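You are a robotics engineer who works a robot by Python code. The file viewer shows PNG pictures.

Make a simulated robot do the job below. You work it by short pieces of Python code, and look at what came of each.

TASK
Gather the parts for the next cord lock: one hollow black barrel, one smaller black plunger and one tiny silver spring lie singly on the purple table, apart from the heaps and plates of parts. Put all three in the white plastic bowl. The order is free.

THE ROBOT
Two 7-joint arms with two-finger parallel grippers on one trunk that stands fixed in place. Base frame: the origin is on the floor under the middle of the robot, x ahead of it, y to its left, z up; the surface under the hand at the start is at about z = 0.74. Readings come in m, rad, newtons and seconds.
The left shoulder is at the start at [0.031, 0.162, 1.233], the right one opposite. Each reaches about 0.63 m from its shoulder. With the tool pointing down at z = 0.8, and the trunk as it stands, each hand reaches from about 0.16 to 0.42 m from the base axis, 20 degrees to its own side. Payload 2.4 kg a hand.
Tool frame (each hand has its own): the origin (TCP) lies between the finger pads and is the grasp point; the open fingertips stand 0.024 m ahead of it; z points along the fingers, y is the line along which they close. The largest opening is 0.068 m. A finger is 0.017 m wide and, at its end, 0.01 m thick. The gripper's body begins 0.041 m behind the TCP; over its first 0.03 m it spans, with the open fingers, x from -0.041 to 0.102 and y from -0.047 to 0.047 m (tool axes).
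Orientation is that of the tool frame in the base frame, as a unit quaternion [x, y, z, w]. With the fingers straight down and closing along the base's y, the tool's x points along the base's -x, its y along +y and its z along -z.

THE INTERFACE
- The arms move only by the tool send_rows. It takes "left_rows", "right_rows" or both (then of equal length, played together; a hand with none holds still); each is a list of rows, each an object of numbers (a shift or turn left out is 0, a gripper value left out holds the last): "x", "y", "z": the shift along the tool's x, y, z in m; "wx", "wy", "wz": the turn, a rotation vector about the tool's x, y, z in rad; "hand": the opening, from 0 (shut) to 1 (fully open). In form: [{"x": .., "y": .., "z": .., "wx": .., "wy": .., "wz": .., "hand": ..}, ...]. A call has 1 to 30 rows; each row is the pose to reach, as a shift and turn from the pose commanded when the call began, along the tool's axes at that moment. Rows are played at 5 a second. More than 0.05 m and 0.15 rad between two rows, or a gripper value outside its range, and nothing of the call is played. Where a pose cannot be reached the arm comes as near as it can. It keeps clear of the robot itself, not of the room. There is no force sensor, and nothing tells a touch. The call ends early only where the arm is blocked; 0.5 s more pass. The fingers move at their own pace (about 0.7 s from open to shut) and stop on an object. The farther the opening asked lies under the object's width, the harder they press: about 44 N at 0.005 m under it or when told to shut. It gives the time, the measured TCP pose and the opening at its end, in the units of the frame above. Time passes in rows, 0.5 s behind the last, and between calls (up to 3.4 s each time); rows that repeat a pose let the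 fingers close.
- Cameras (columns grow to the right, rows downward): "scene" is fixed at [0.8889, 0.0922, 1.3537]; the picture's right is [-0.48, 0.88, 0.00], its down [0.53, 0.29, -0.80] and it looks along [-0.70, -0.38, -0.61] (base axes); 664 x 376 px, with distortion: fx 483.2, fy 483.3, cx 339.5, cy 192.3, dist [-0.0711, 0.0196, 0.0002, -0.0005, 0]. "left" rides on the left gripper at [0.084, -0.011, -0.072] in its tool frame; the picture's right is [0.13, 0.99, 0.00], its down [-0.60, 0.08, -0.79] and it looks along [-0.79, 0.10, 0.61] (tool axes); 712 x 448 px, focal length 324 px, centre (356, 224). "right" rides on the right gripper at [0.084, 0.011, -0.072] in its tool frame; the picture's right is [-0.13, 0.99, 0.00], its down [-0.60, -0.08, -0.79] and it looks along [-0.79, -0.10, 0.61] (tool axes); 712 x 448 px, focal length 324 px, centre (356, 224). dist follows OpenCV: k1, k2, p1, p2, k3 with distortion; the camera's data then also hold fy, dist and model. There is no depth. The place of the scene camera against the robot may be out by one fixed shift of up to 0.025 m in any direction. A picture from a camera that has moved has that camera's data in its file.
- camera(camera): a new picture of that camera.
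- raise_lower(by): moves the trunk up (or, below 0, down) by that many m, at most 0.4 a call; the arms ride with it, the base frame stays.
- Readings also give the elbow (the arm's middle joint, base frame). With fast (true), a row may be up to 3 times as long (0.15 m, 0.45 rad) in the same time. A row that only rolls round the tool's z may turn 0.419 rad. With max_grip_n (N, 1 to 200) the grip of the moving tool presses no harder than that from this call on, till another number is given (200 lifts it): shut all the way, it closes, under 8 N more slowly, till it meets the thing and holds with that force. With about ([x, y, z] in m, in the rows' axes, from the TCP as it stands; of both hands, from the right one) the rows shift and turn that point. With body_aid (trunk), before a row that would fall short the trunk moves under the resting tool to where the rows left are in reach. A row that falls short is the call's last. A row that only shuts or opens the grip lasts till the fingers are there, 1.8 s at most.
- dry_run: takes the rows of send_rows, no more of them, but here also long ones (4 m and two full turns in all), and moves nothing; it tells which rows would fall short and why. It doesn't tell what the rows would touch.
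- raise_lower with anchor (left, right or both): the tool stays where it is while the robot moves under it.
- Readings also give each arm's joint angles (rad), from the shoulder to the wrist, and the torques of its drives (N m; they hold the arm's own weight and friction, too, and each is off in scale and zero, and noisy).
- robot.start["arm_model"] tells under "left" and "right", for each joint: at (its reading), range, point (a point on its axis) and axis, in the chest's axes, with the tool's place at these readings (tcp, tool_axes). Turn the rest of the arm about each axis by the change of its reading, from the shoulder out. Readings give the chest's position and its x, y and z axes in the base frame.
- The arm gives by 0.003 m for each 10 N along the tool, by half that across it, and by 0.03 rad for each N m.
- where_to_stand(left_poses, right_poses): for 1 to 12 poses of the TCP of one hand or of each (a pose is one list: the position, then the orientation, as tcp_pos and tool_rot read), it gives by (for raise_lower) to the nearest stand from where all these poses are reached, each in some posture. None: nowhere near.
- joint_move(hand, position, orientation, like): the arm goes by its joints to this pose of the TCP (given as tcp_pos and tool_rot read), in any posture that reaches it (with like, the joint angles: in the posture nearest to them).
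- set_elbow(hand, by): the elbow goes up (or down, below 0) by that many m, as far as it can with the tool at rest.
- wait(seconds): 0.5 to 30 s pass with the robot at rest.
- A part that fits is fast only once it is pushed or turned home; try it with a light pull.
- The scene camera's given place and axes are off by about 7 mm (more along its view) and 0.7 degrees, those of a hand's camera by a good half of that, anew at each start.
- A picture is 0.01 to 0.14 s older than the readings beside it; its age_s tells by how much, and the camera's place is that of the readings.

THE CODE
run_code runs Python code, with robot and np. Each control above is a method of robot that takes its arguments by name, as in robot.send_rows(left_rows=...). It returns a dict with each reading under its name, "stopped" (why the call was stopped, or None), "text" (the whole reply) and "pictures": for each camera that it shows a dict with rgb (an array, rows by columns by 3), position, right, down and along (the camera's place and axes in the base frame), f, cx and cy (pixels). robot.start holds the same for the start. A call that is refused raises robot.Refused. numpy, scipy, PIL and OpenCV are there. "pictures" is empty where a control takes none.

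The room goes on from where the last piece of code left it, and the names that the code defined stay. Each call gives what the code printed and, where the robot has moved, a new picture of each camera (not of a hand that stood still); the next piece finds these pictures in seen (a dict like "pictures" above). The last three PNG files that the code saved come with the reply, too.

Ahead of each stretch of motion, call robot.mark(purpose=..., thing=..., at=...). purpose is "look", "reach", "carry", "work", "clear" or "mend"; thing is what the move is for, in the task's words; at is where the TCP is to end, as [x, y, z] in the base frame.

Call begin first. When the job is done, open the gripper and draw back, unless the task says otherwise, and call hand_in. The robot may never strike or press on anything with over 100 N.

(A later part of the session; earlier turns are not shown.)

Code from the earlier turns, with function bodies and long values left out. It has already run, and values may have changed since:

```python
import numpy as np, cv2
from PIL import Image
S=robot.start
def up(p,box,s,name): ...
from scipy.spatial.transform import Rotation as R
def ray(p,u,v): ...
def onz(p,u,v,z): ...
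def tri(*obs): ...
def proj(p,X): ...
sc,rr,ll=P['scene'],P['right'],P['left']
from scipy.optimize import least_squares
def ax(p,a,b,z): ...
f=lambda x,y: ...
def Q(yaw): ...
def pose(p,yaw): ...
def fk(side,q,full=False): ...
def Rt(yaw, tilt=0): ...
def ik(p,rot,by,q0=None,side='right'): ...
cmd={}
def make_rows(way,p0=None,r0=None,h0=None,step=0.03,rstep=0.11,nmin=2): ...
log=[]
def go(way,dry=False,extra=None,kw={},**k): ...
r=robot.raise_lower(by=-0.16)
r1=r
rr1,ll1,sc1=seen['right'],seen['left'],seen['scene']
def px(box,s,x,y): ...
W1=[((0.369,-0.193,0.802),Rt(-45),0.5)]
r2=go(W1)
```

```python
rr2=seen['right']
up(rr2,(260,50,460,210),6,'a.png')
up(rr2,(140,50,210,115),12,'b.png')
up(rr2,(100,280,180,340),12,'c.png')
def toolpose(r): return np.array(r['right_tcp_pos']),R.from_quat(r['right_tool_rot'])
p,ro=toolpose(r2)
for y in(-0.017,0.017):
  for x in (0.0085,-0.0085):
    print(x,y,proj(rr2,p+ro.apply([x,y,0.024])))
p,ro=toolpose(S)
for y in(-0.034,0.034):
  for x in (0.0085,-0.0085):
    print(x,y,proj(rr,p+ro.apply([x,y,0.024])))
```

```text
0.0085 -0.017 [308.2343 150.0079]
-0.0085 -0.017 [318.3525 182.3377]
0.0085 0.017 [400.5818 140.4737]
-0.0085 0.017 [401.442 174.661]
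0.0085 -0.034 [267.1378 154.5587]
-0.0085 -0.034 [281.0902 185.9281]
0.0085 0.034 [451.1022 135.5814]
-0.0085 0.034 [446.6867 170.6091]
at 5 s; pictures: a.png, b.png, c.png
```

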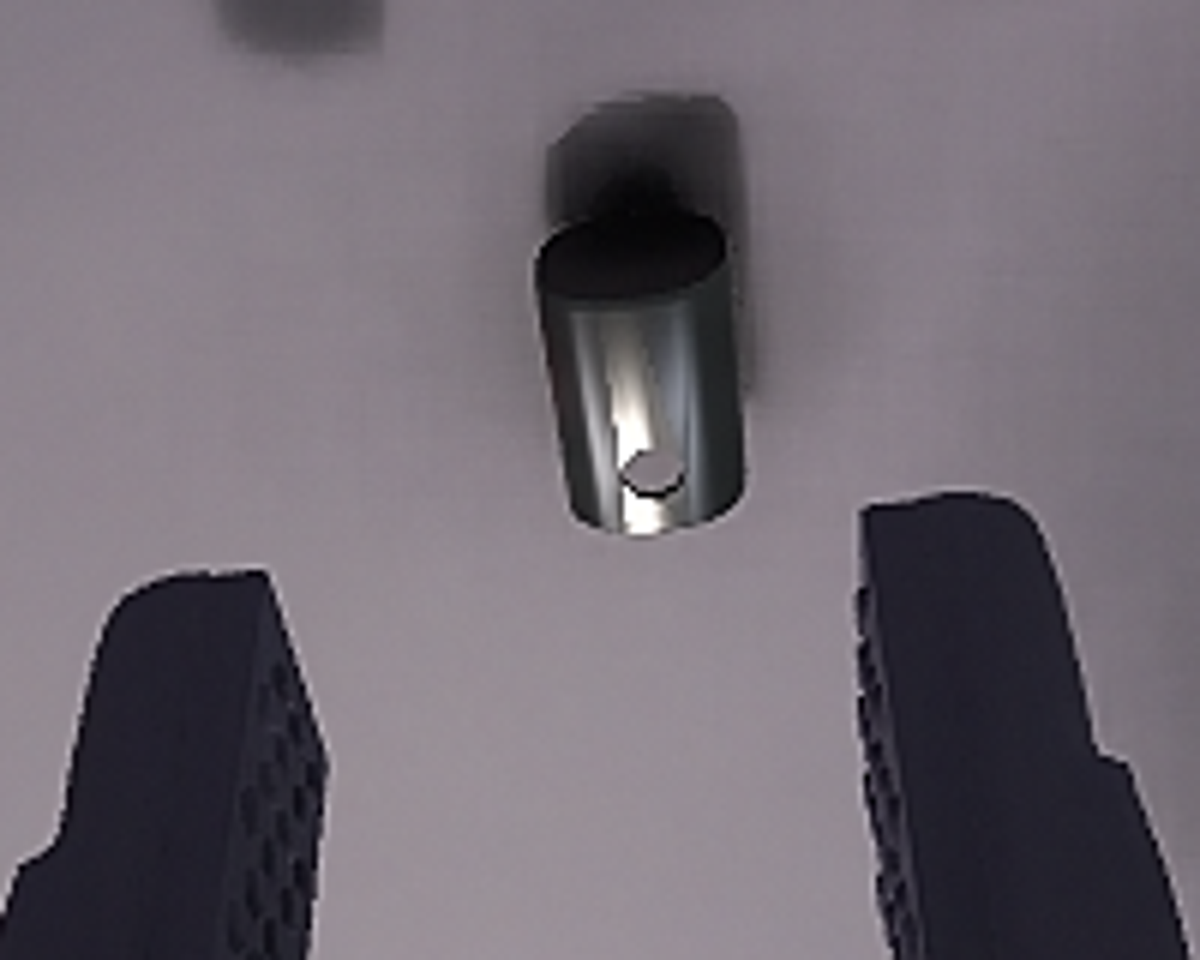

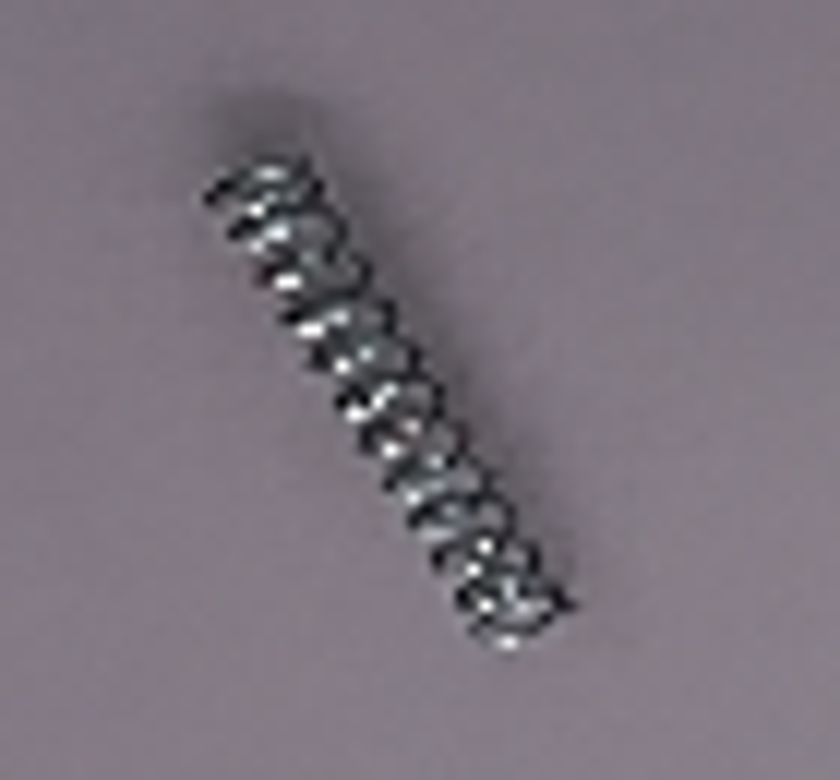

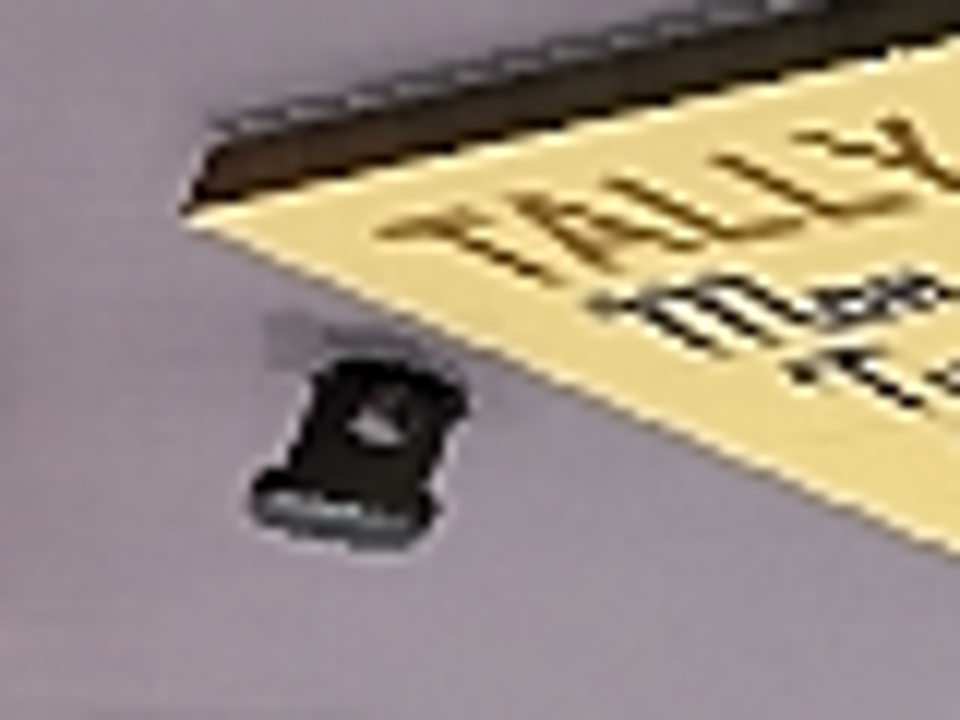

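```python
up(rr,(230,115,490,200),5,'a.png')
up(rr,(185,105,315,240),8,'b.png')
up(rr1,(135,230,300,335),7,'c.png')
```

```text
at 5 s; pictures: a.png, b.png, c.png
```

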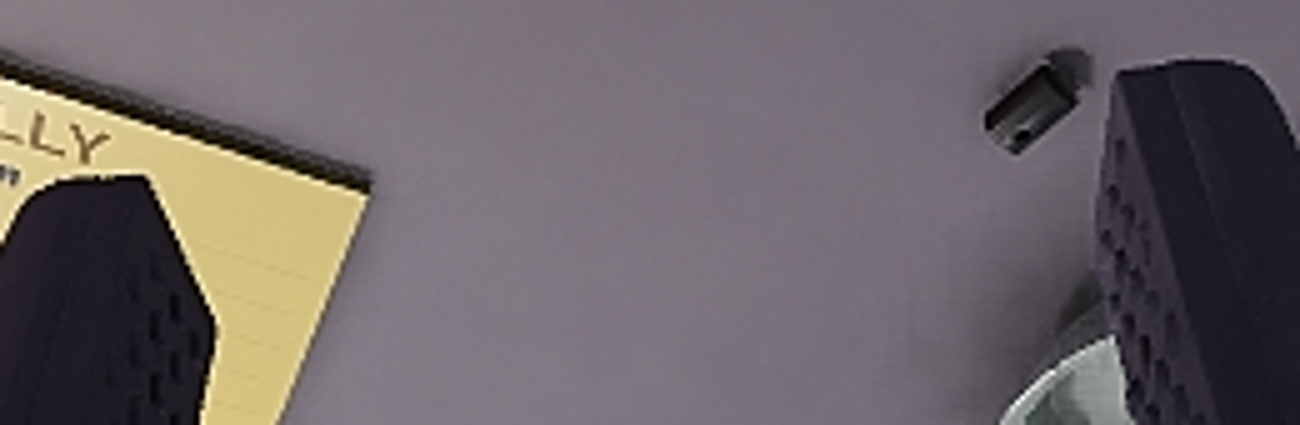

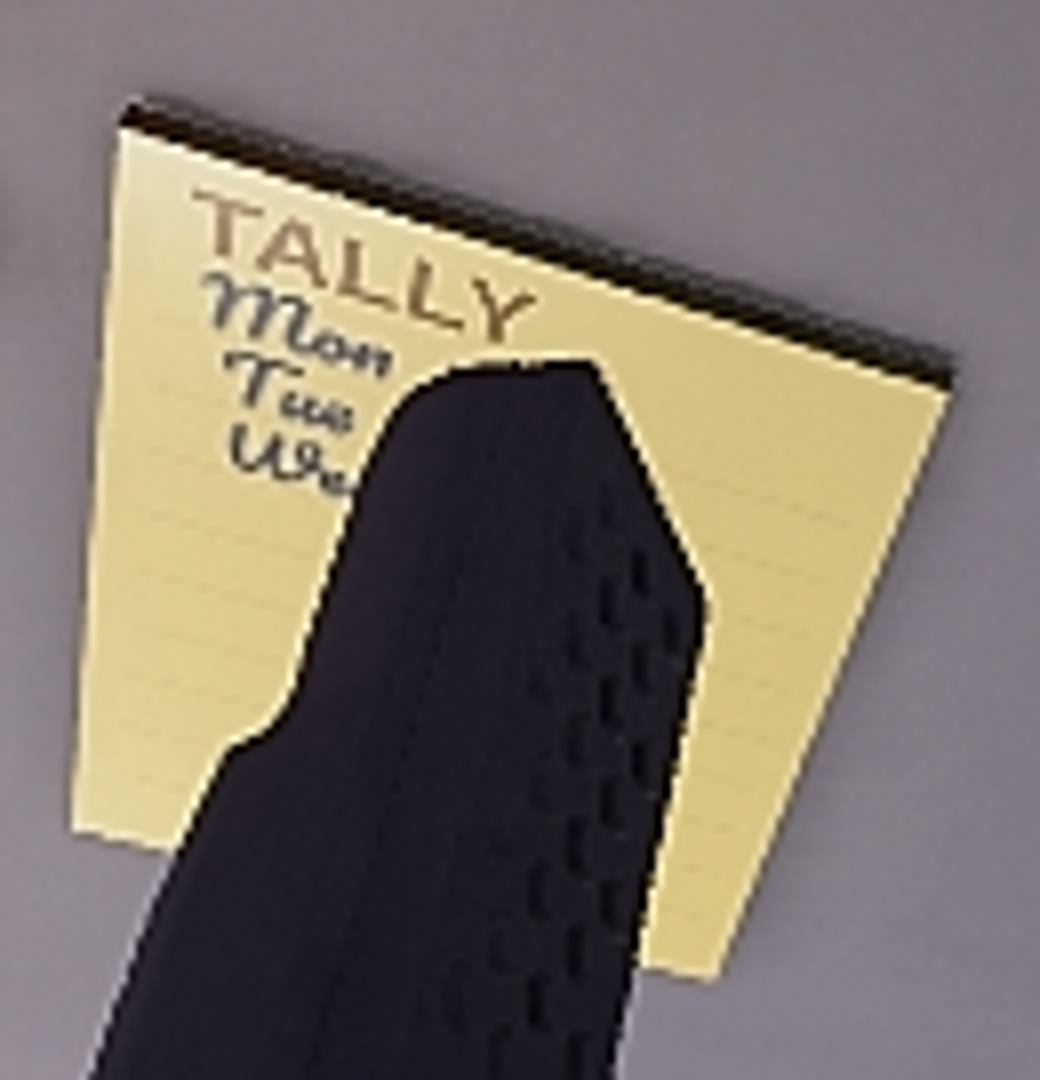

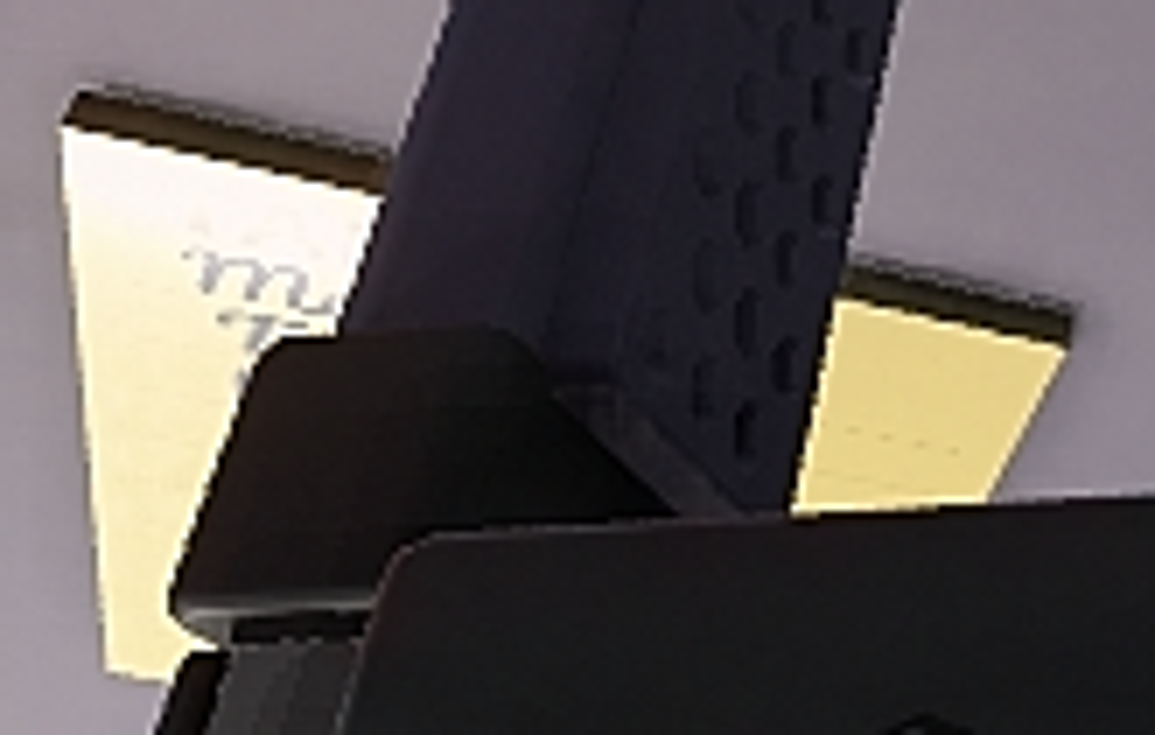

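```python
views={0:(rr,S),1:(rr1,r1),2:(rr2,r2)}
obs=[('spr',0,px((360,50),6,253,218)),('spr',1,px((400,190),10,236,236)),('spr',2,px((140,50),12,388,400)),
('plh',0,px((130,90),8,356,402)),('plh',1,px((90,235),12,252,410)),('plh',2,px((100,280),12,340,522)),
('padA',0,px((185,105),8,119,127)),('padA',1,px((90,235),12,643,155)),('padA',2,px((100,280),12,180,217)),
('padAb',0,px((185,105),8,132,100)),('padAb',1,px((90,235),12,678,95)),('padAb',2,px((100,280),12,213,145)),
('padB',0,px((185,105),8,951,396)),('padB',1,px((135,230),7,1068,349)),
('padD',0,px((185,105),8,72,829)),('padD',1,px((135,230),7,107,675)),
('bar',0,px((360,50),6,457,521)),('bar',2,px((260,50),6,643,372)),
]
# finger corners: view, sign y, sign x, pixel
fobs=[(0,-1,1,px((185,105),8,594,362)),(0,-1,-1,px((185,105),8,708,600)),(0,1,1,px((360,50),6,560,477)),
(2,-1,1,px((260,50),6,266,573)),(2,-1,-1,px((260,50),6,328,765)),(2,1,1,px((260,50),6,862,511))]
def corr(p,c):
    M=np.array([p['right'],p['down'],p['along']]).T
    q=dict(p);q['position']=np.array(p['position'])+M@c[:3]
    M2=M@R.from_rotvec(c[3:6]).as_matrix();q['right'],q['down'],q['along']=M2.T;return q
def bundle(usef=True,verbose=True):
    names=sorted({o[0] for o in obs});nv=len(views);vk=list(views)
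    X0=[tri(*[(views[v][0],*uv) for n2,v,uv in obs if n2==n])[0] for n in names]
    def res(x):
        c=x[:6];fe=x[6:9];dv=x[9:9+6*nv].reshape(nv,6);X=x[9+6*nv:].reshape(-1,3)
        out=[c[:3]/0.003,c[3:]/0.005,fe/np.array([0.0007,0.002,0.0005]),(dv[:,:3]/0.0003).ravel(),(dv[:,3:]/0.001).ravel()]
        cv={v:corr(corr(views[v][0],c),dv[i]) for i,v in enumerate(vk)}
        for n,v,uv in obs: out.append((proj(cv[v],X[names.index(n)])-uv)/0.5)
        if usef:
          for v,sy,sx,uv in fobs:
            p,ro=toolpose(views[v][1]);w=views[v][1]['right_width']
            out.append((proj(corr(views[v][0],c),p+ro.apply([sx*(0.0085+fe[0]),sy*(w/2+fe[1]),0.024+fe[2]]))-uv)/0.7)
        return np.concatenate(out)
    s=least_squares(res,np.r_[np.zeros(9+6*nv),np.ravel(X0)],x_scale=1e-3)
    sd=np.sqrt(np.diag(np.linalg.inv(s.jac.T@s.jac)))
    X=s.x[9+6*nv:].reshape(-1,3)
    if verbose:
        print('cost',s.cost,'cam',s.x[:6],sd[:6],'fe',s.x[6:9])
        for i,n in enumerate(names): print(n,X[i],sd[9+6*nv:].reshape(-1,3)[i])
    return s.x[:6],dict(zip(names,X))
bundle(False);C,X=bundle(True)
```

```text
cost 2.9514154747608266 cam [-0.0006  0.0021  0.0027 -0.0037 -0.0005 -0.0019] [0.0016 0.0026 0.0023 0.0031 0.004  0.0038] fe [-0.  0.  0.]
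bar [ 0.3744 -0.1937  0.7451] [0.0014 0.0013 0.0038]
padA [ 0.3119 -0.4783  0.748 ] [0.0012 0.0012 0.0034]
padAb [ 0.3117 -0.478   0.7423] [0.0012 0.0012 0.0034]
padB [ 0.3799 -0.3679  0.7463] [0.0024 0.0014 0.0037]
padD [ 0.4647 -0.5704  0.7489] [0.003  0.0027 0.004 ]
plh [ 0.331  -0.5204  0.7545] [0.0013 0.0013 0.0034]
spr [ 0.3014 -0.2349  0.7422] [0.0014 0.0013 0.0033]
cost 17.04480155335553 cam [ 0.0011  0.0008  0.0042 -0.0054 -0.0022  0.0002] [0.0004 0.0006 0.0012 0.0026 0.0031 0.0027] fe [-0.0006  0.0008 -0.0001]
bar [ 0.3757 -0.1928  0.7437] [0.0008 0.0009 0.0017]
padA [ 0.3126 -0.4774  0.7462] [0.001  0.001  0.0013]
padAb [ 0.3124 -0.4771  0.7405] [0.001  0.001  0.0013]
padB [ 0.3809 -0.3671  0.7447] [0.0022 0.0012 0.0021]
padD [ 0.465  -0.5698  0.7477] [0.0029 0.0027 0.0024]
plh [ 0.3316 -0.5196  0.7528] [0.001  0.0011 0.0014]
spr [ 0.3028 -0.2339  0.7405] [0.0007 0.0007 0.001 ]
at 5 s; pictures: none, as the robot has not moved
```

```python
c2=corr(rr2,C)
ax(c2,px((260,50),6,632,255),px((260,50),6,656,490),0.745)
ax(c2,px((260,50),6,537,262),px((260,50),6,727,245),0.745)
ax(c2,px((140,50),12,255,180),px((140,50),12,520,618),0.741)
robot.mark(purpose="reach",thing="hollow black barrel",at=[0.375,-0.193,0.7665])
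r3=go([((0.375,-0.193,0.7665),Rt(-45),0.4)],step=0.012)
```

```text
[ 0.3691 -0.1857  0.745 ] [ 0.3828 -0.1999  0.745 ] [ 0.376  -0.1928  0.745 ] 0.01982176139071756 -46.01689979401555
[ 0.3641 -0.1901  0.745 ] [ 0.3739 -0.1811  0.745 ] [ 0.369  -0.1856  0.745 ] 0.013336137094342674 42.782706139232566
[ 0.2975 -0.2281  0.741 ] [ 0.309  -0.2398  0.741 ] [ 0.3033 -0.2339  0.741 ] 0.016336066357470744 -45.50435276671564
rows 4 stopped None tcp [0.3751, -0.1924, 0.7647] err [ 0.0001  0.0006 -0.0018] roterr [ 0.0057  0.0085 -0.0005] w 0.0268
q [0.723, 0.681, -0.71, 1.656, 0.881, -1.714, 1.388] tau [6.72, 2.62, 2.84, 1.99, 0.03, -0.05, -0.01] chest [0.0364, -0.0018, 1.0727]
at 7 s; pictures: scene, right
```

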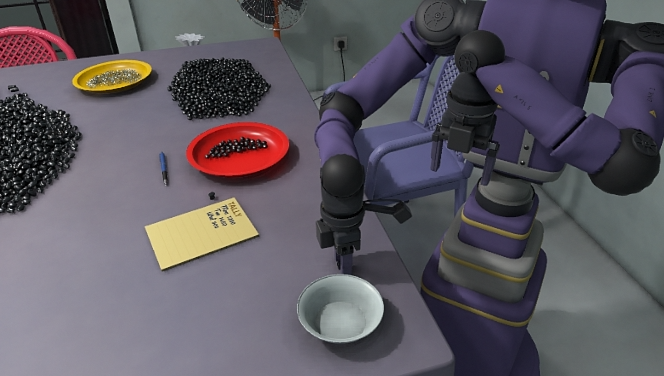

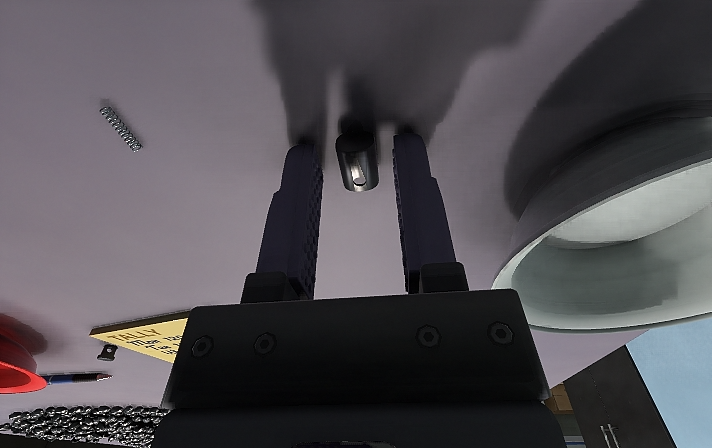

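```python
rr3=seen['right']
def upg(p,box,s,name,g=0.6):
    a=(255*(p['rgb']/255.)**g).astype(np.uint8); up({'rgb':a},box,s,name)
upg(rr3,(270,80,450,210),7,'a.png')
upg(rr2,(270,0,470,80),7,'b.png',0.8)
up(rr3,(85,95,155,165),12,'c.png')
print(robot.camera(camera='right')['text'])
```

```text
taken
at 7 s; pictures: a.png, b.png, c.png
```

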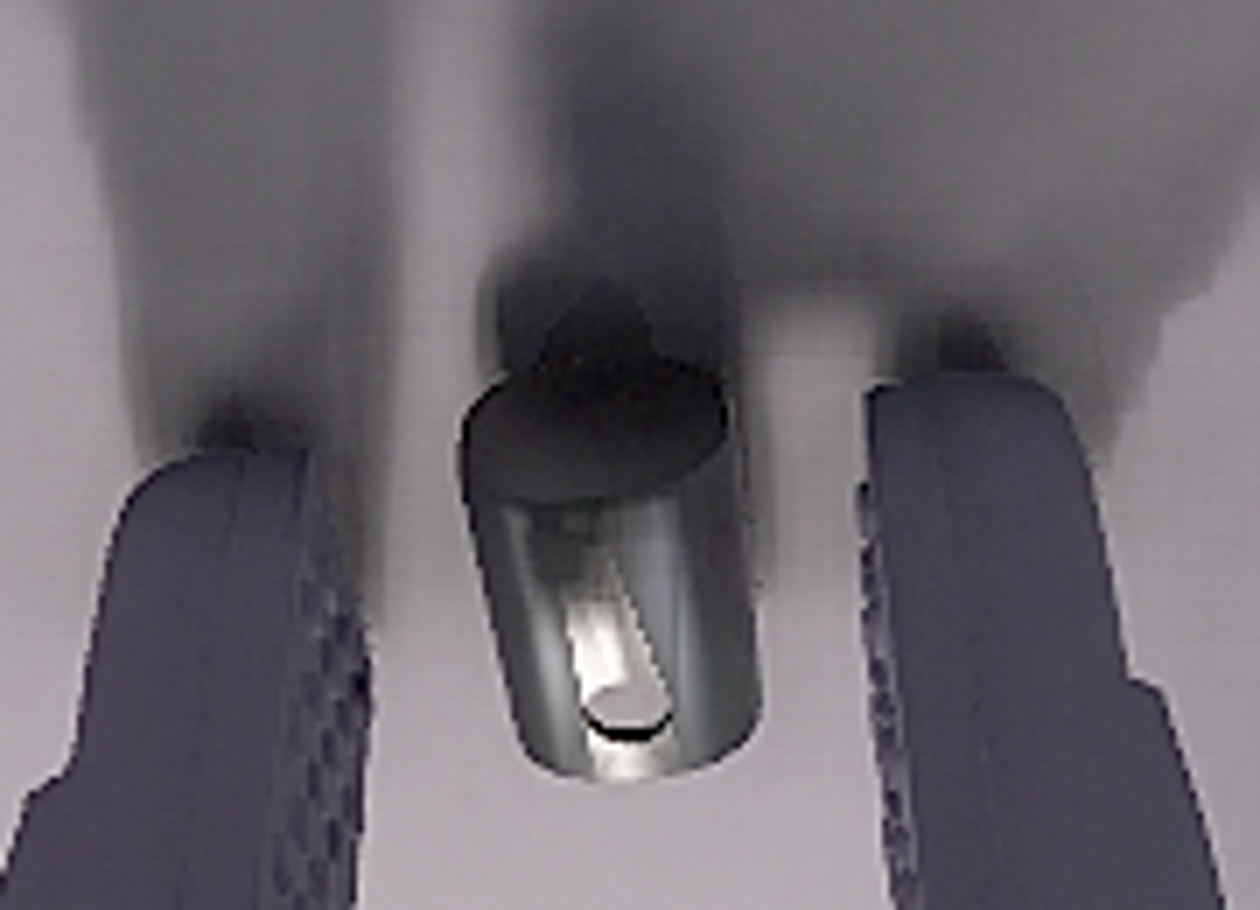

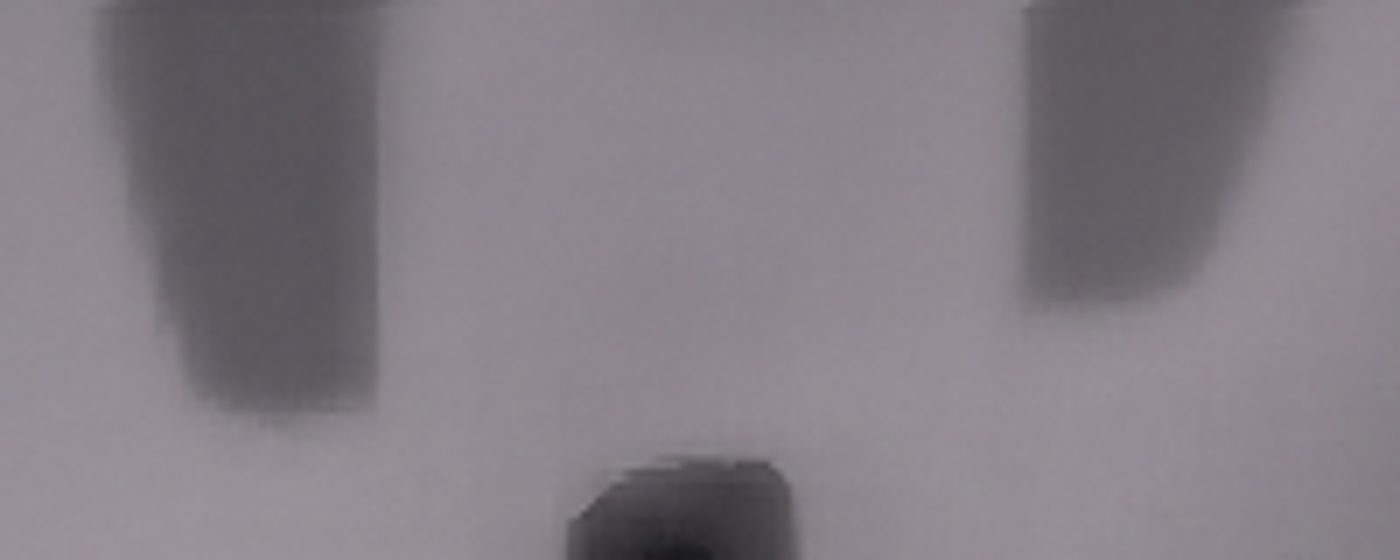

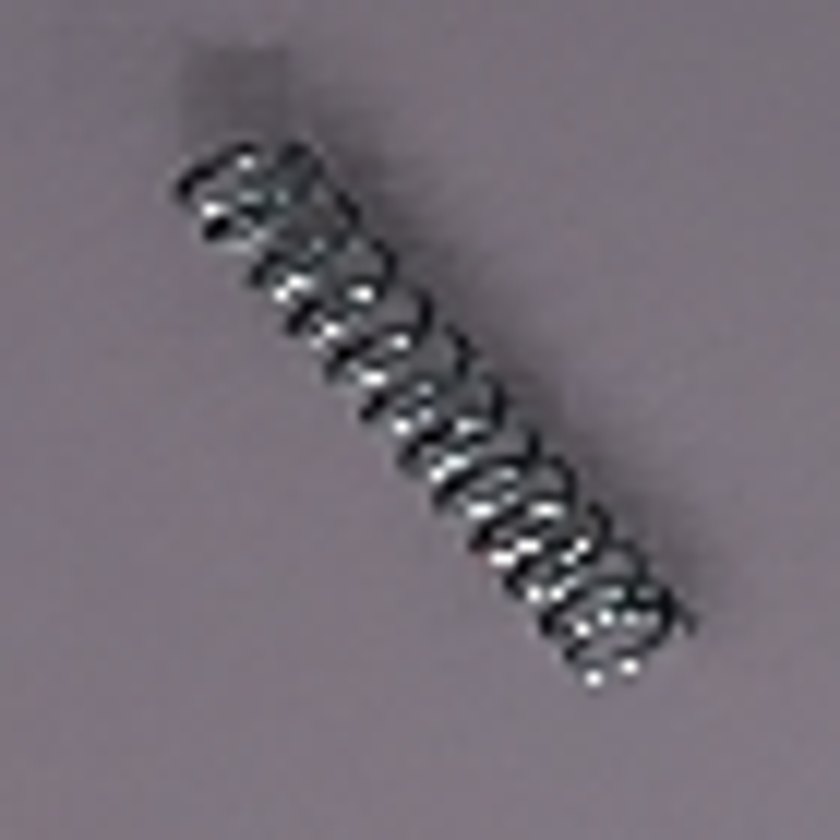

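```python
views[3]=(rr3,r3)
obs+=[('spr',3,px((85,95),12,430,410)),('bar',3,px((270,80),7,617,565))]
obs+=[('barN',2,px((260,50),6,632,255)),('barN',3,px((270,80),7,594,428))]
bundle(False);C,X=bundle(True)
for zt in (0.738,0.739,0.740,0.741):
    o=[]
    for cam,rd,sh,fc in ((rr2,r2,px((270,0),7,378,412),px((260,50),6,328,765)),(rr3,r3,px((270,80),7,385,620),px((270,80),7,371,655))):
        cc=corr(cam,C);p,ro=toolpose(rd);tz=(p+ro.apply([-0.008,-0.015,0.024]))[2]
        F=onz(cc,*fc,tz);Sh=onz(cc,*sh,zt);o.append((Rt(-45).inv().apply(Sh-F)))
    print(zt,o,o[0][0]/o[0][2],o[1][0]/(o[0][0]/o[0][2]))
```

```text
cost 9.207969334762883 cam [-0.001   0.0029  0.0034 -0.003   0.0011 -0.0013] [0.0016 0.0025 0.0022 0.003  0.0039 0.0037] fe [-0. -0. -0.]
bar [ 0.3747 -0.1938  0.7459] [0.0014 0.0013 0.0034]
barN [ 0.368  -0.1869  0.7465] [0.0016 0.0016 0.0038]
padA [ 0.3124 -0.4777  0.7484] [0.0012 0.0011 0.0033]
padAb [ 0.3122 -0.4774  0.7427] [0.0012 0.0011 0.0033]
padB [ 0.3803 -0.3676  0.7467] [0.0024 0.0014 0.0037]
padD [ 0.4652 -0.5697  0.7489] [0.003  0.0027 0.0039]
plh [ 0.3315 -0.5196  0.7547] [0.0012 0.0012 0.0033]
spr [ 0.3015 -0.235   0.7434] [0.0014 0.0012 0.0032]
cost 23.136302476519504 cam [ 0.0009  0.0008  0.0045 -0.0052 -0.0006  0.0007] [0.0004 0.0005 0.0012 0.0024 0.0029 0.0026] fe [-0.0006  0.0007 -0.0001]
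bar [ 0.3759 -0.1926  0.7436] [0.0007 0.0008 0.0014]
barN [ 0.3692 -0.1857  0.7441] [0.001  0.0012 0.0022]
padA [ 0.3128 -0.4769  0.746 ] [0.0009 0.0009 0.0012]
padAb [ 0.3126 -0.4765  0.7404] [0.0009 0.0009 0.0013]
padB [ 0.3809 -0.3666  0.7446] [0.0022 0.0012 0.0021]
padD [ 0.4652 -0.569   0.7473] [0.0029 0.0026 0.0023]
plh [ 0.3317 -0.5189  0.7525] [0.001  0.0011 0.0013]
spr [ 0.3026 -0.2336  0.741 ] [0.0006 0.0006 0.001 ]
0.738 [array([0.0265, 0.0071, 0.0405]), array([0.0002, 0.0007, 0.0027])] 0.6547190992895048 0.00029345110683763327
0.739 [array([0.027 , 0.0072, 0.0395]), array([0.0011, 0.001 , 0.0017])] 0.6828754957871849 0.0015854066918609465
0.74 [array([0.0274, 0.0074, 0.0385]), array([0.002 , 0.0012, 0.0007])] 0.7124948448934068 0.0027693431485791287
0.741 [array([0.0279, 0.0075, 0.0375]), array([ 0.0029,  0.0015, -0.0003])] 0.743694206037318 0.0038505746451041856
at 7 s; pictures: none, as the robot has not moved
```

```python
def grip(h,n=1,**kw):
    r=robot.send_rows(right_rows=[dict(hand=h)]*n,**kw);cmd['h']=h;log.append(r)
    print(r['stopped'],r['right_tcp_pos'],r['right_width'],r['right_joint torques']);return r
r4=grip(0.0,max_grip_n=12)
```

```text
None [0.3746, -0.1931, 0.7654] 0.0141 [6.8, 2.3, 2.66, 1.91, 0.0, -0.06, 0.03]
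at 8 s; pictures: scene, right
```

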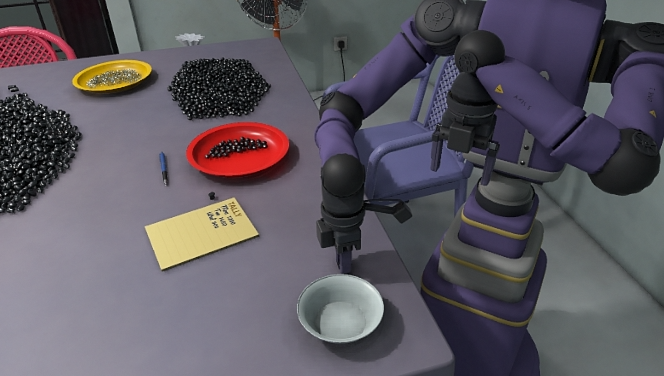

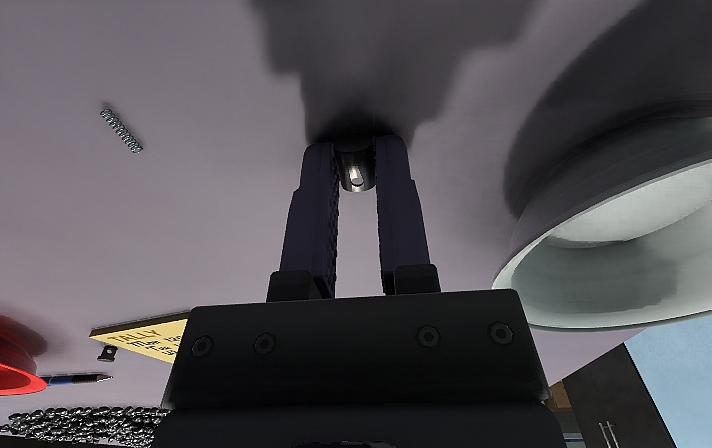

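```python
rim2=[(478.5,228),(495,260),(560,272),(650,260),(711,243),(510,166),(570,119),(640,84),(711,60)]
rim3=[(492,291),(520,321),(580,332),(650,327),(711,315),(530,243),(590,204),(650,177),(711,157)]
rim0=[px((360,50),6,*q) for q in [(396,965),(430,880),(550,795),(440,1050),(600,1092)]]
def f(x):
    o=[]
    for cam,pts in ((rr2,rim2),(rr3,rim3),(rr,rim0)):
        cc=corr(cam,C);o+=[np.linalg.norm(onz(cc,*q,x[2])[:2]-x[:2])-x[3] for q in pts]
    return o
s=least_squares(f,[0.475,-0.14,0.782,0.064]);print(s.x,s.fun)
cc=corr(rr2,C);print([onz(cc,*q,0.742) for q in [(517,185),(560,200),(620,186),(670,150),(691,105)]])
BW=s.x[:2].copy()
drop1=np.array([BW[0]+0.008,BW[1]-0.008,0.772])
W=[((0.379,-0.191,0.805),Rt(-44,0),0),((0.42,-0.17,0.826),Rt(-40,3),0),((drop1[0]-0.008,drop1[1]-0.002,0.812),Rt(-36,6),0),(drop1,Rt(-35,6),0)]
go(W,dry=True,step=0.022)
```

```text
[ 0.4804 -0.1396  0.7787  0.0638] [ 0.0006  0.0017 -0.0011  0.0014  0.0062  0.0006  0.0001 -0.0006 -0.0006
 -0.0009 -0.0032 -0.0007 -0.0001 -0.0013 -0.0012 -0.0003 -0.0003 -0.001
  0.0013  0.0028  0.0021 -0.001  -0.0044]
[array([ 0.4746, -0.1789,  0.742 ]), array([ 0.507 , -0.1704,  0.742 ]), array([ 0.5224, -0.1437,  0.742 ]), array([ 0.5133, -0.1178,  0.742 ]), array([ 0.4898, -0.1038,  0.742 ])]
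11 every row is in reach
at 8 s; pictures: scene
```

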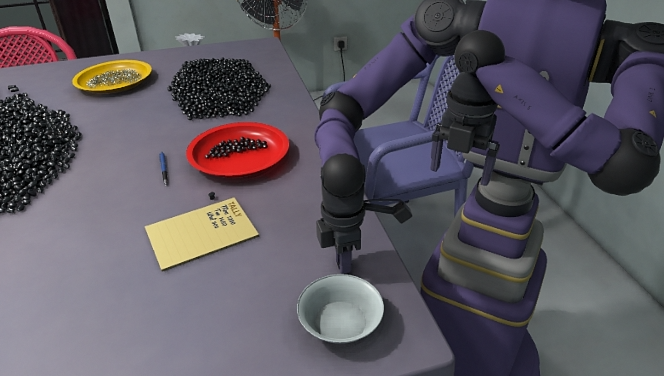

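```python
drop1=np.array([0.490,-0.148,0.773])
W=[((0.378,-0.191,0.805),Rt(-44,0),0),((0.42,-0.17,0.828),Rt(-40,3),0),((drop1[0]-0.008,drop1[1]-0.002,0.814),Rt(-36,6),0),(drop1,Rt(-35,6),0)]
robot.mark(purpose="carry",thing="hollow black barrel",at=drop1.tolist())
r5=go(W,step=0.02)
```

```text
rows 12 stopped None tcp [0.4903, -0.1474, 0.7736] err [0.0003 0.0006 0.0006] roterr [ 0.0053  0.0044 -0.0053] w 0.0141
q [1.15, 0.274, -0.92, 0.852, 0.787, -1.491, 1.03] tau [10.39, -0.27, 1.82, 1.54, -0.04, -0.02, 0.0] chest [0.0348, -0.0024, 1.0732]
at 12 s; pictures: scene, right
```

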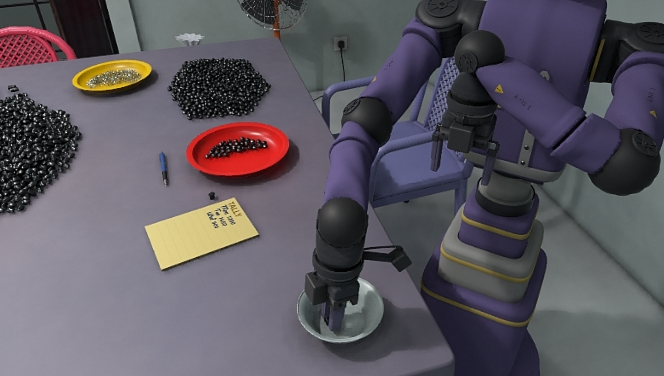

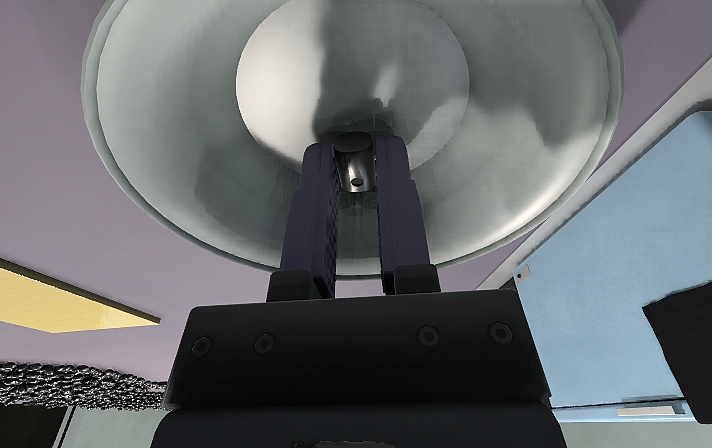

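```python
rr5=seen['right']
robot.mark(purpose="clear",thing="hollow black barrel",at=drop1.tolist())
r6=grip(0.33)
rr6=r6['pictures']['right'];Image.fromarray(rr6['rgb']).save('a.png')
SP=np.array([0.3027,-0.2338])
robot.mark(purpose="reach",thing="tiny silver spring",at=[SP[0],SP[1],0.764])
W=[((0.483,-0.150,0.812),Rt(-36,6),0.33),((0.41,-0.182,0.824),Rt(-40,3),0.31),((0.325,-0.224,0.80),Rt(-45,0),0.28),((SP[0],SP[1],0.778),Rt(-45.5,0),0.27)]
r7=go(W,step=0.026)
```

```text
None [0.4901, -0.1472, 0.7731] 0.0229 [9.9, 0.13, 1.78, 1.69, -0.07, -0.02, 0.01]
Traceback (most recent call last):
  File "code20", line 5, in <module>
    rr6=r6['pictures']['right'];Image.fromarray(rr6['rgb']).save('a.png')
        ~~~~~~~~~~~~~~^^^^^^^^^
KeyError: 'right'
at 12 s; pictures: scene, right
```

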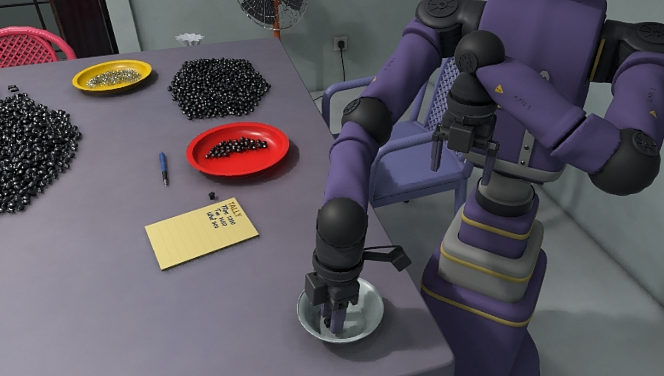

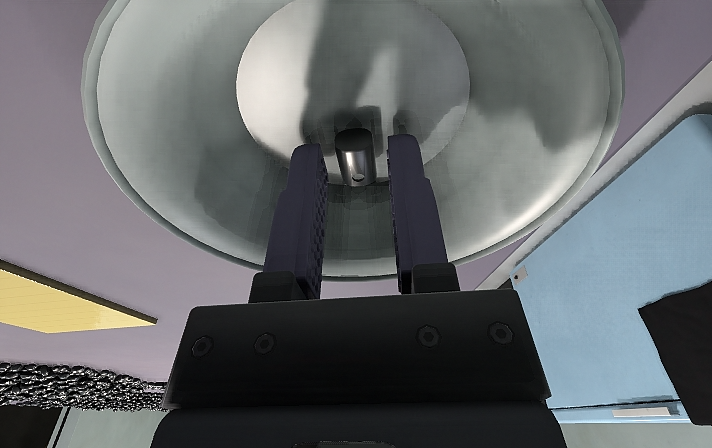

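```python
rr6=seen['right']
SP=np.array([0.3027,-0.2338])
robot.mark(purpose="reach",thing="tiny silver spring",at=[float(SP[0]),float(SP[1]),0.764])
W=[((0.484,-0.149,0.812),Rt(-36,6),0.33),((0.41,-0.182,0.825),Rt(-40,3),0.31),((0.325,-0.224,0.802),Rt(-45,0),0.28),((SP[0],SP[1],0.778),Rt(-45.5,0),0.27)]
r7=go(W,step=0.024)
```

```text
rows 13 stopped None tcp [0.3023, -0.2349, 0.7777] err [-0.0004 -0.0011 -0.0003] roterr [-0.0021  0.0052  0.0019] w 0.019
q [0.515, 1.058, -0.689, 2.037, 1.042, -1.583, 1.525] tau [5.46, 3.45, 2.69, 1.13, -0.06, 0.0, -0.01] chest [0.0351, -0.0019, 1.0729]
at 16 s; pictures: scene, right
```

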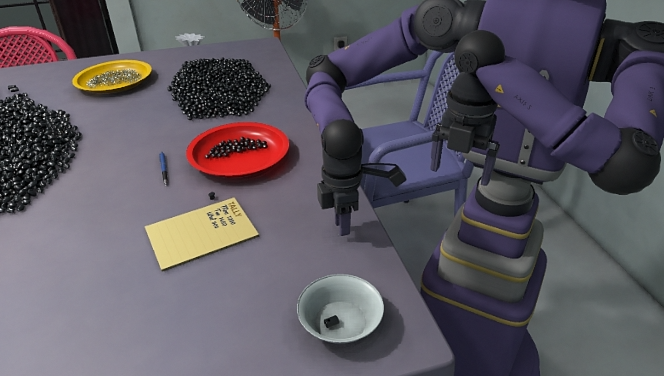

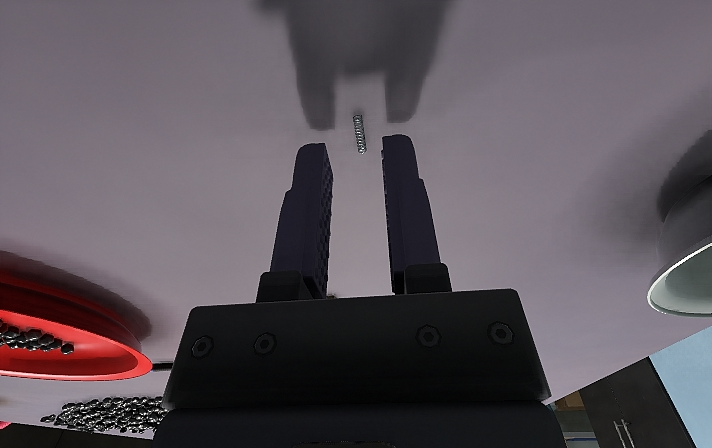

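```python
rr7=seen['right']
upg(rr7,(290,85,430,190),9,'a.png',0.7)
```

```text
at 16 s; pictures: a.png
```

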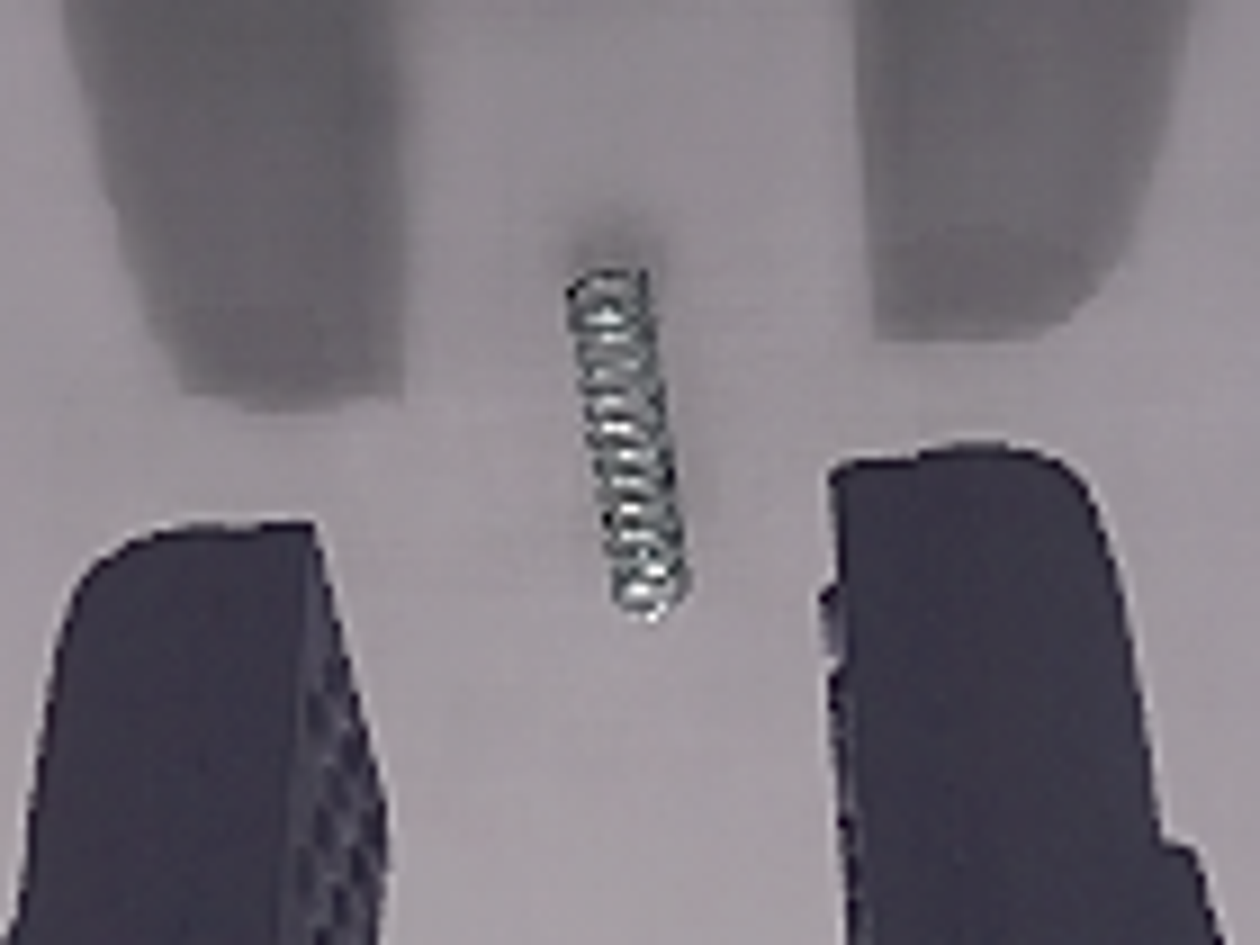

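```python
views[7]=(rr7,r7)
obs+=[('spr',7,px((290,85),9,631,447))]
fobs+=[(7,-1,1,px((290,85),9,314,524)),(7,-1,-1,px((290,85),9,388,800)),(7,1,1,px((290,85),9,831,468))]
bundle(False);C,X=bundle(True)
c7=corr(rr7,C)
ax(c7,px((290,85),9,606,285),px((290,85),9,653,603),X['spr'][2])
ax(c7,px((290,85),9,586,440),px((290,85),9,673,430),X['spr'][2])
for zt in (0.738,0.739,0.740,0.741):
    o=[]
    for cam,rd,sh,fc in ((rr2,r2,px((270,0),7,378,412),px((260,50),6,328,765)),(rr7,r7,px((290,85),9,403,402),px((290,85),9,388,800)),(rr3,r3,px((270,80),7,385,620),px((270,80),7,371,655))):
        cc=corr(cam,C);p,ro=toolpose(rd);tz=(p+ro.apply([-0.008,-0.015,0.024]))[2]
        F=onz(cc,*fc,tz);Sh=onz(cc,*sh,zt);o.append((Rt(-45).inv().apply(Sh-F)))
    print(zt,o,[round(a[0]/a[2],3) for a in o])
```

```text
cost 9.486132382071137 cam [-0.0015  0.0031  0.0034 -0.0032  0.0022 -0.0024] [0.0014 0.0024 0.0022 0.003  0.0036 0.0031] fe [ 0.  0. -0.]
bar [ 0.3743 -0.1941  0.7464] [0.0013 0.0012 0.0033]
barN [ 0.3676 -0.1872  0.7469] [0.0015 0.0016 0.0036]
padA [ 0.3127 -0.4778  0.7488] [0.0009 0.001  0.0032]
padAb [ 0.3125 -0.4775  0.7431] [0.0009 0.001  0.0032]
padB [ 0.3804 -0.3677  0.7471] [0.0023 0.0013 0.0036]
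padD [ 0.4656 -0.5695  0.7493] [0.0029 0.0026 0.0039]
plh [ 0.3318 -0.5196  0.7551] [0.001  0.0011 0.0033]
spr [ 0.3014 -0.2353  0.7438] [0.0011 0.0012 0.0031]
cost 27.383054803732815 cam [ 0.0008  0.0006  0.0037 -0.0067  0.0008 -0.0004] [0.0003 0.0005 0.0009 0.0022 0.0026 0.0024] fe [-0.0006  0.0009 -0.0001]
bar [ 0.3756 -0.1921  0.7442] [0.0007 0.0008 0.0013]
barN [ 0.3689 -0.1853  0.7448] [0.001  0.0012 0.0022]
padA [ 0.313  -0.4766  0.7468] [0.0008 0.0008 0.0011]
padAb [ 0.3128 -0.4763  0.7411] [0.0008 0.0009 0.0011]
padB [ 0.3809 -0.3662  0.7455] [0.0022 0.0011 0.002 ]
padD [ 0.4655 -0.5684  0.7484] [0.0029 0.0026 0.0022]
plh [ 0.332  -0.5186  0.7533] [0.0009 0.001  0.0012]
spr [ 0.3025 -0.2332  0.7417] [0.0004 0.0005 0.0009]
[ 0.297  -0.2276  0.7417] [ 0.3092 -0.24    0.7417] [ 0.3031 -0.2338  0.7417] 0.017394568069138954 -45.31477264015687
[ 0.3011 -0.2345  0.7417] [ 0.3039 -0.2317  0.7417] [ 0.3025 -0.2331  0.7417] 0.00391683990170371 45.36190745351597
0.738 [array([0.0267, 0.0071, 0.0405]), array([0.0096, 0.0018, 0.0158]), array([0.0002, 0.0007, 0.0027])] [np.float64(0.66), np.float64(0.609), np.float64(0.077)]
0.739 [array([0.0272, 0.0072, 0.0395]), array([0.0103, 0.002 , 0.0148]), array([0.0011, 0.001 , 0.0017])] [np.float64(0.688), np.float64(0.699), np.float64(0.664)]
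0.74 [array([0.0276, 0.0074, 0.0385]), array([0.011 , 0.0022, 0.0138]), array([0.002 , 0.0012, 0.0007])] [np.float64(0.718), np.float64(0.803), np.float64(3.058)]
0.741 [array([0.0281, 0.0076, 0.0375]), array([0.0118, 0.0023, 0.0128]), array([ 0.0029,  0.0015, -0.0003])] [np.float64(0.75), np.float64(0.922), np.float64(-8.264)]
at 16 s; pictures: none, as the robot has not moved
```

```python
r8=go([((0.3031,-0.2332,0.7646),Rt(-45.4,0),0.2)],step=0.004)
rr8=robot.camera(camera='right')['pictures']['right']
upg(rr8,(290,105,430,210),9,'a.png',0.6)
```

```text
rows 4 stopped None tcp [0.3025, -0.232, 0.7654] err [-0.0006  0.0012  0.0008] roterr [0.0071 0.0014 0.002 ] w 0.016
q [0.492, 1.044, -0.702, 2.002, 1.014, -1.539, 1.508] tau [5.33, 3.79, 2.86, 1.64, 0.04, -0.05, 0.04] chest [0.0351, -0.0019, 1.0729]
at 17 s; pictures: scene, right, a.png
```

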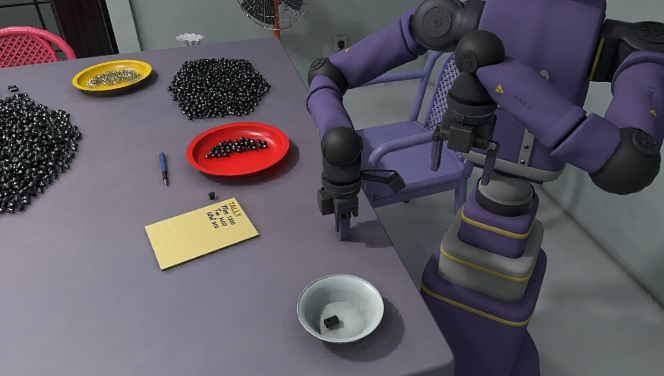

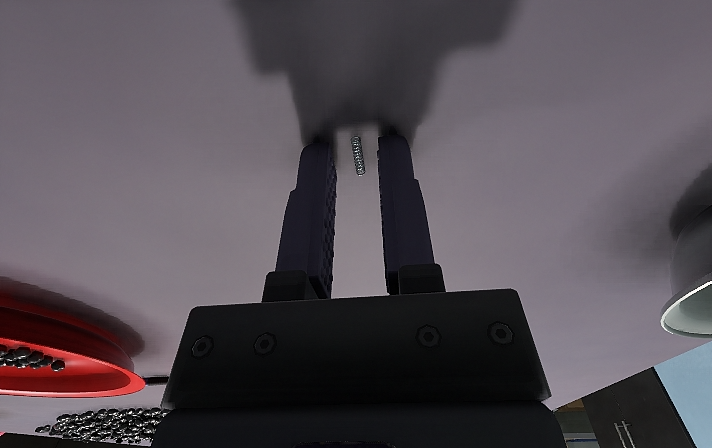

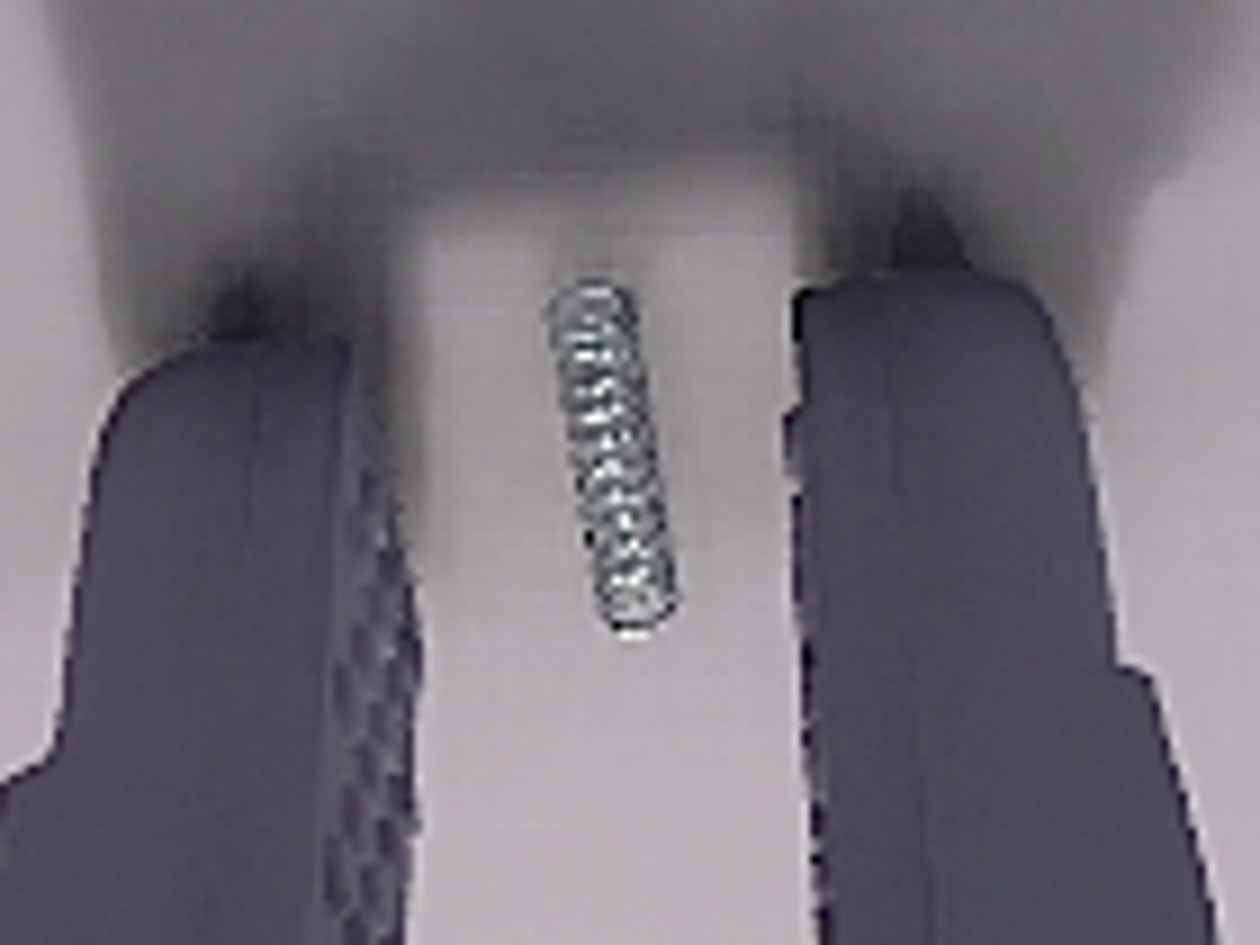

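```python
rows=[dict(z=0.0016,hand=0.2),dict(z=0.0016,hand=0.0)]
r9=robot.send_rows(right_rows=rows,max_grip_n=6);log.append(r9)
cmd['p']=cmd['p']+cmd['r'].apply([0,0,0.0016]);cmd['h']=0.0
print(r9['text'])
rr9=robot.camera(camera='right')['pictures']['right']
upg(rr9,(290,105,430,210),9,'a.png',0.6)
```

```text
t: 18.1
left_tcp_pos: [0.2732, -0.0455, 0.9432]
left_tool_rot: [0.0, 1.0, 0.001, -0.001]
left_width: 0.068
left_joint angles: [1.426, 0.084, -1.168, 1.943, 1.442, -2.016, 1.775]
left_joint torques: [6.82, -0.22, 3.67, 0.15, 0.03, 0.02, 0.1]
left_elbow: [0.2854, 0.1588, 1.018]
right_tcp_pos: [0.302, -0.2339, 0.7644]
right_tool_rot: [0.385, 0.923, 0.002, -0.003]
right_width: 0.0033
right_joint angles: [0.494, 1.04, -0.703, 1.995, 1.014, -1.541, 1.504]
right_joint torques: [5.1, 3.14, 2.6, 0.98, -0.06, 0.25, 0.0]
right_elbow: [0.1177, -0.3599, 0.9519]
right joints allow a turn about the tool's z of: [1.92, -4.538]
trunk travel left (down, up): [-0.286, 0.563]
chest position: [0.0341, -0.0013, 1.0742]
chest axes: [[0.992, 0.0001, -0.1265], [0.0001, 1.0, 0.0017], [0.1265, -0.0017, 0.992]]
at 18 s; pictures: scene, right, a.png
```

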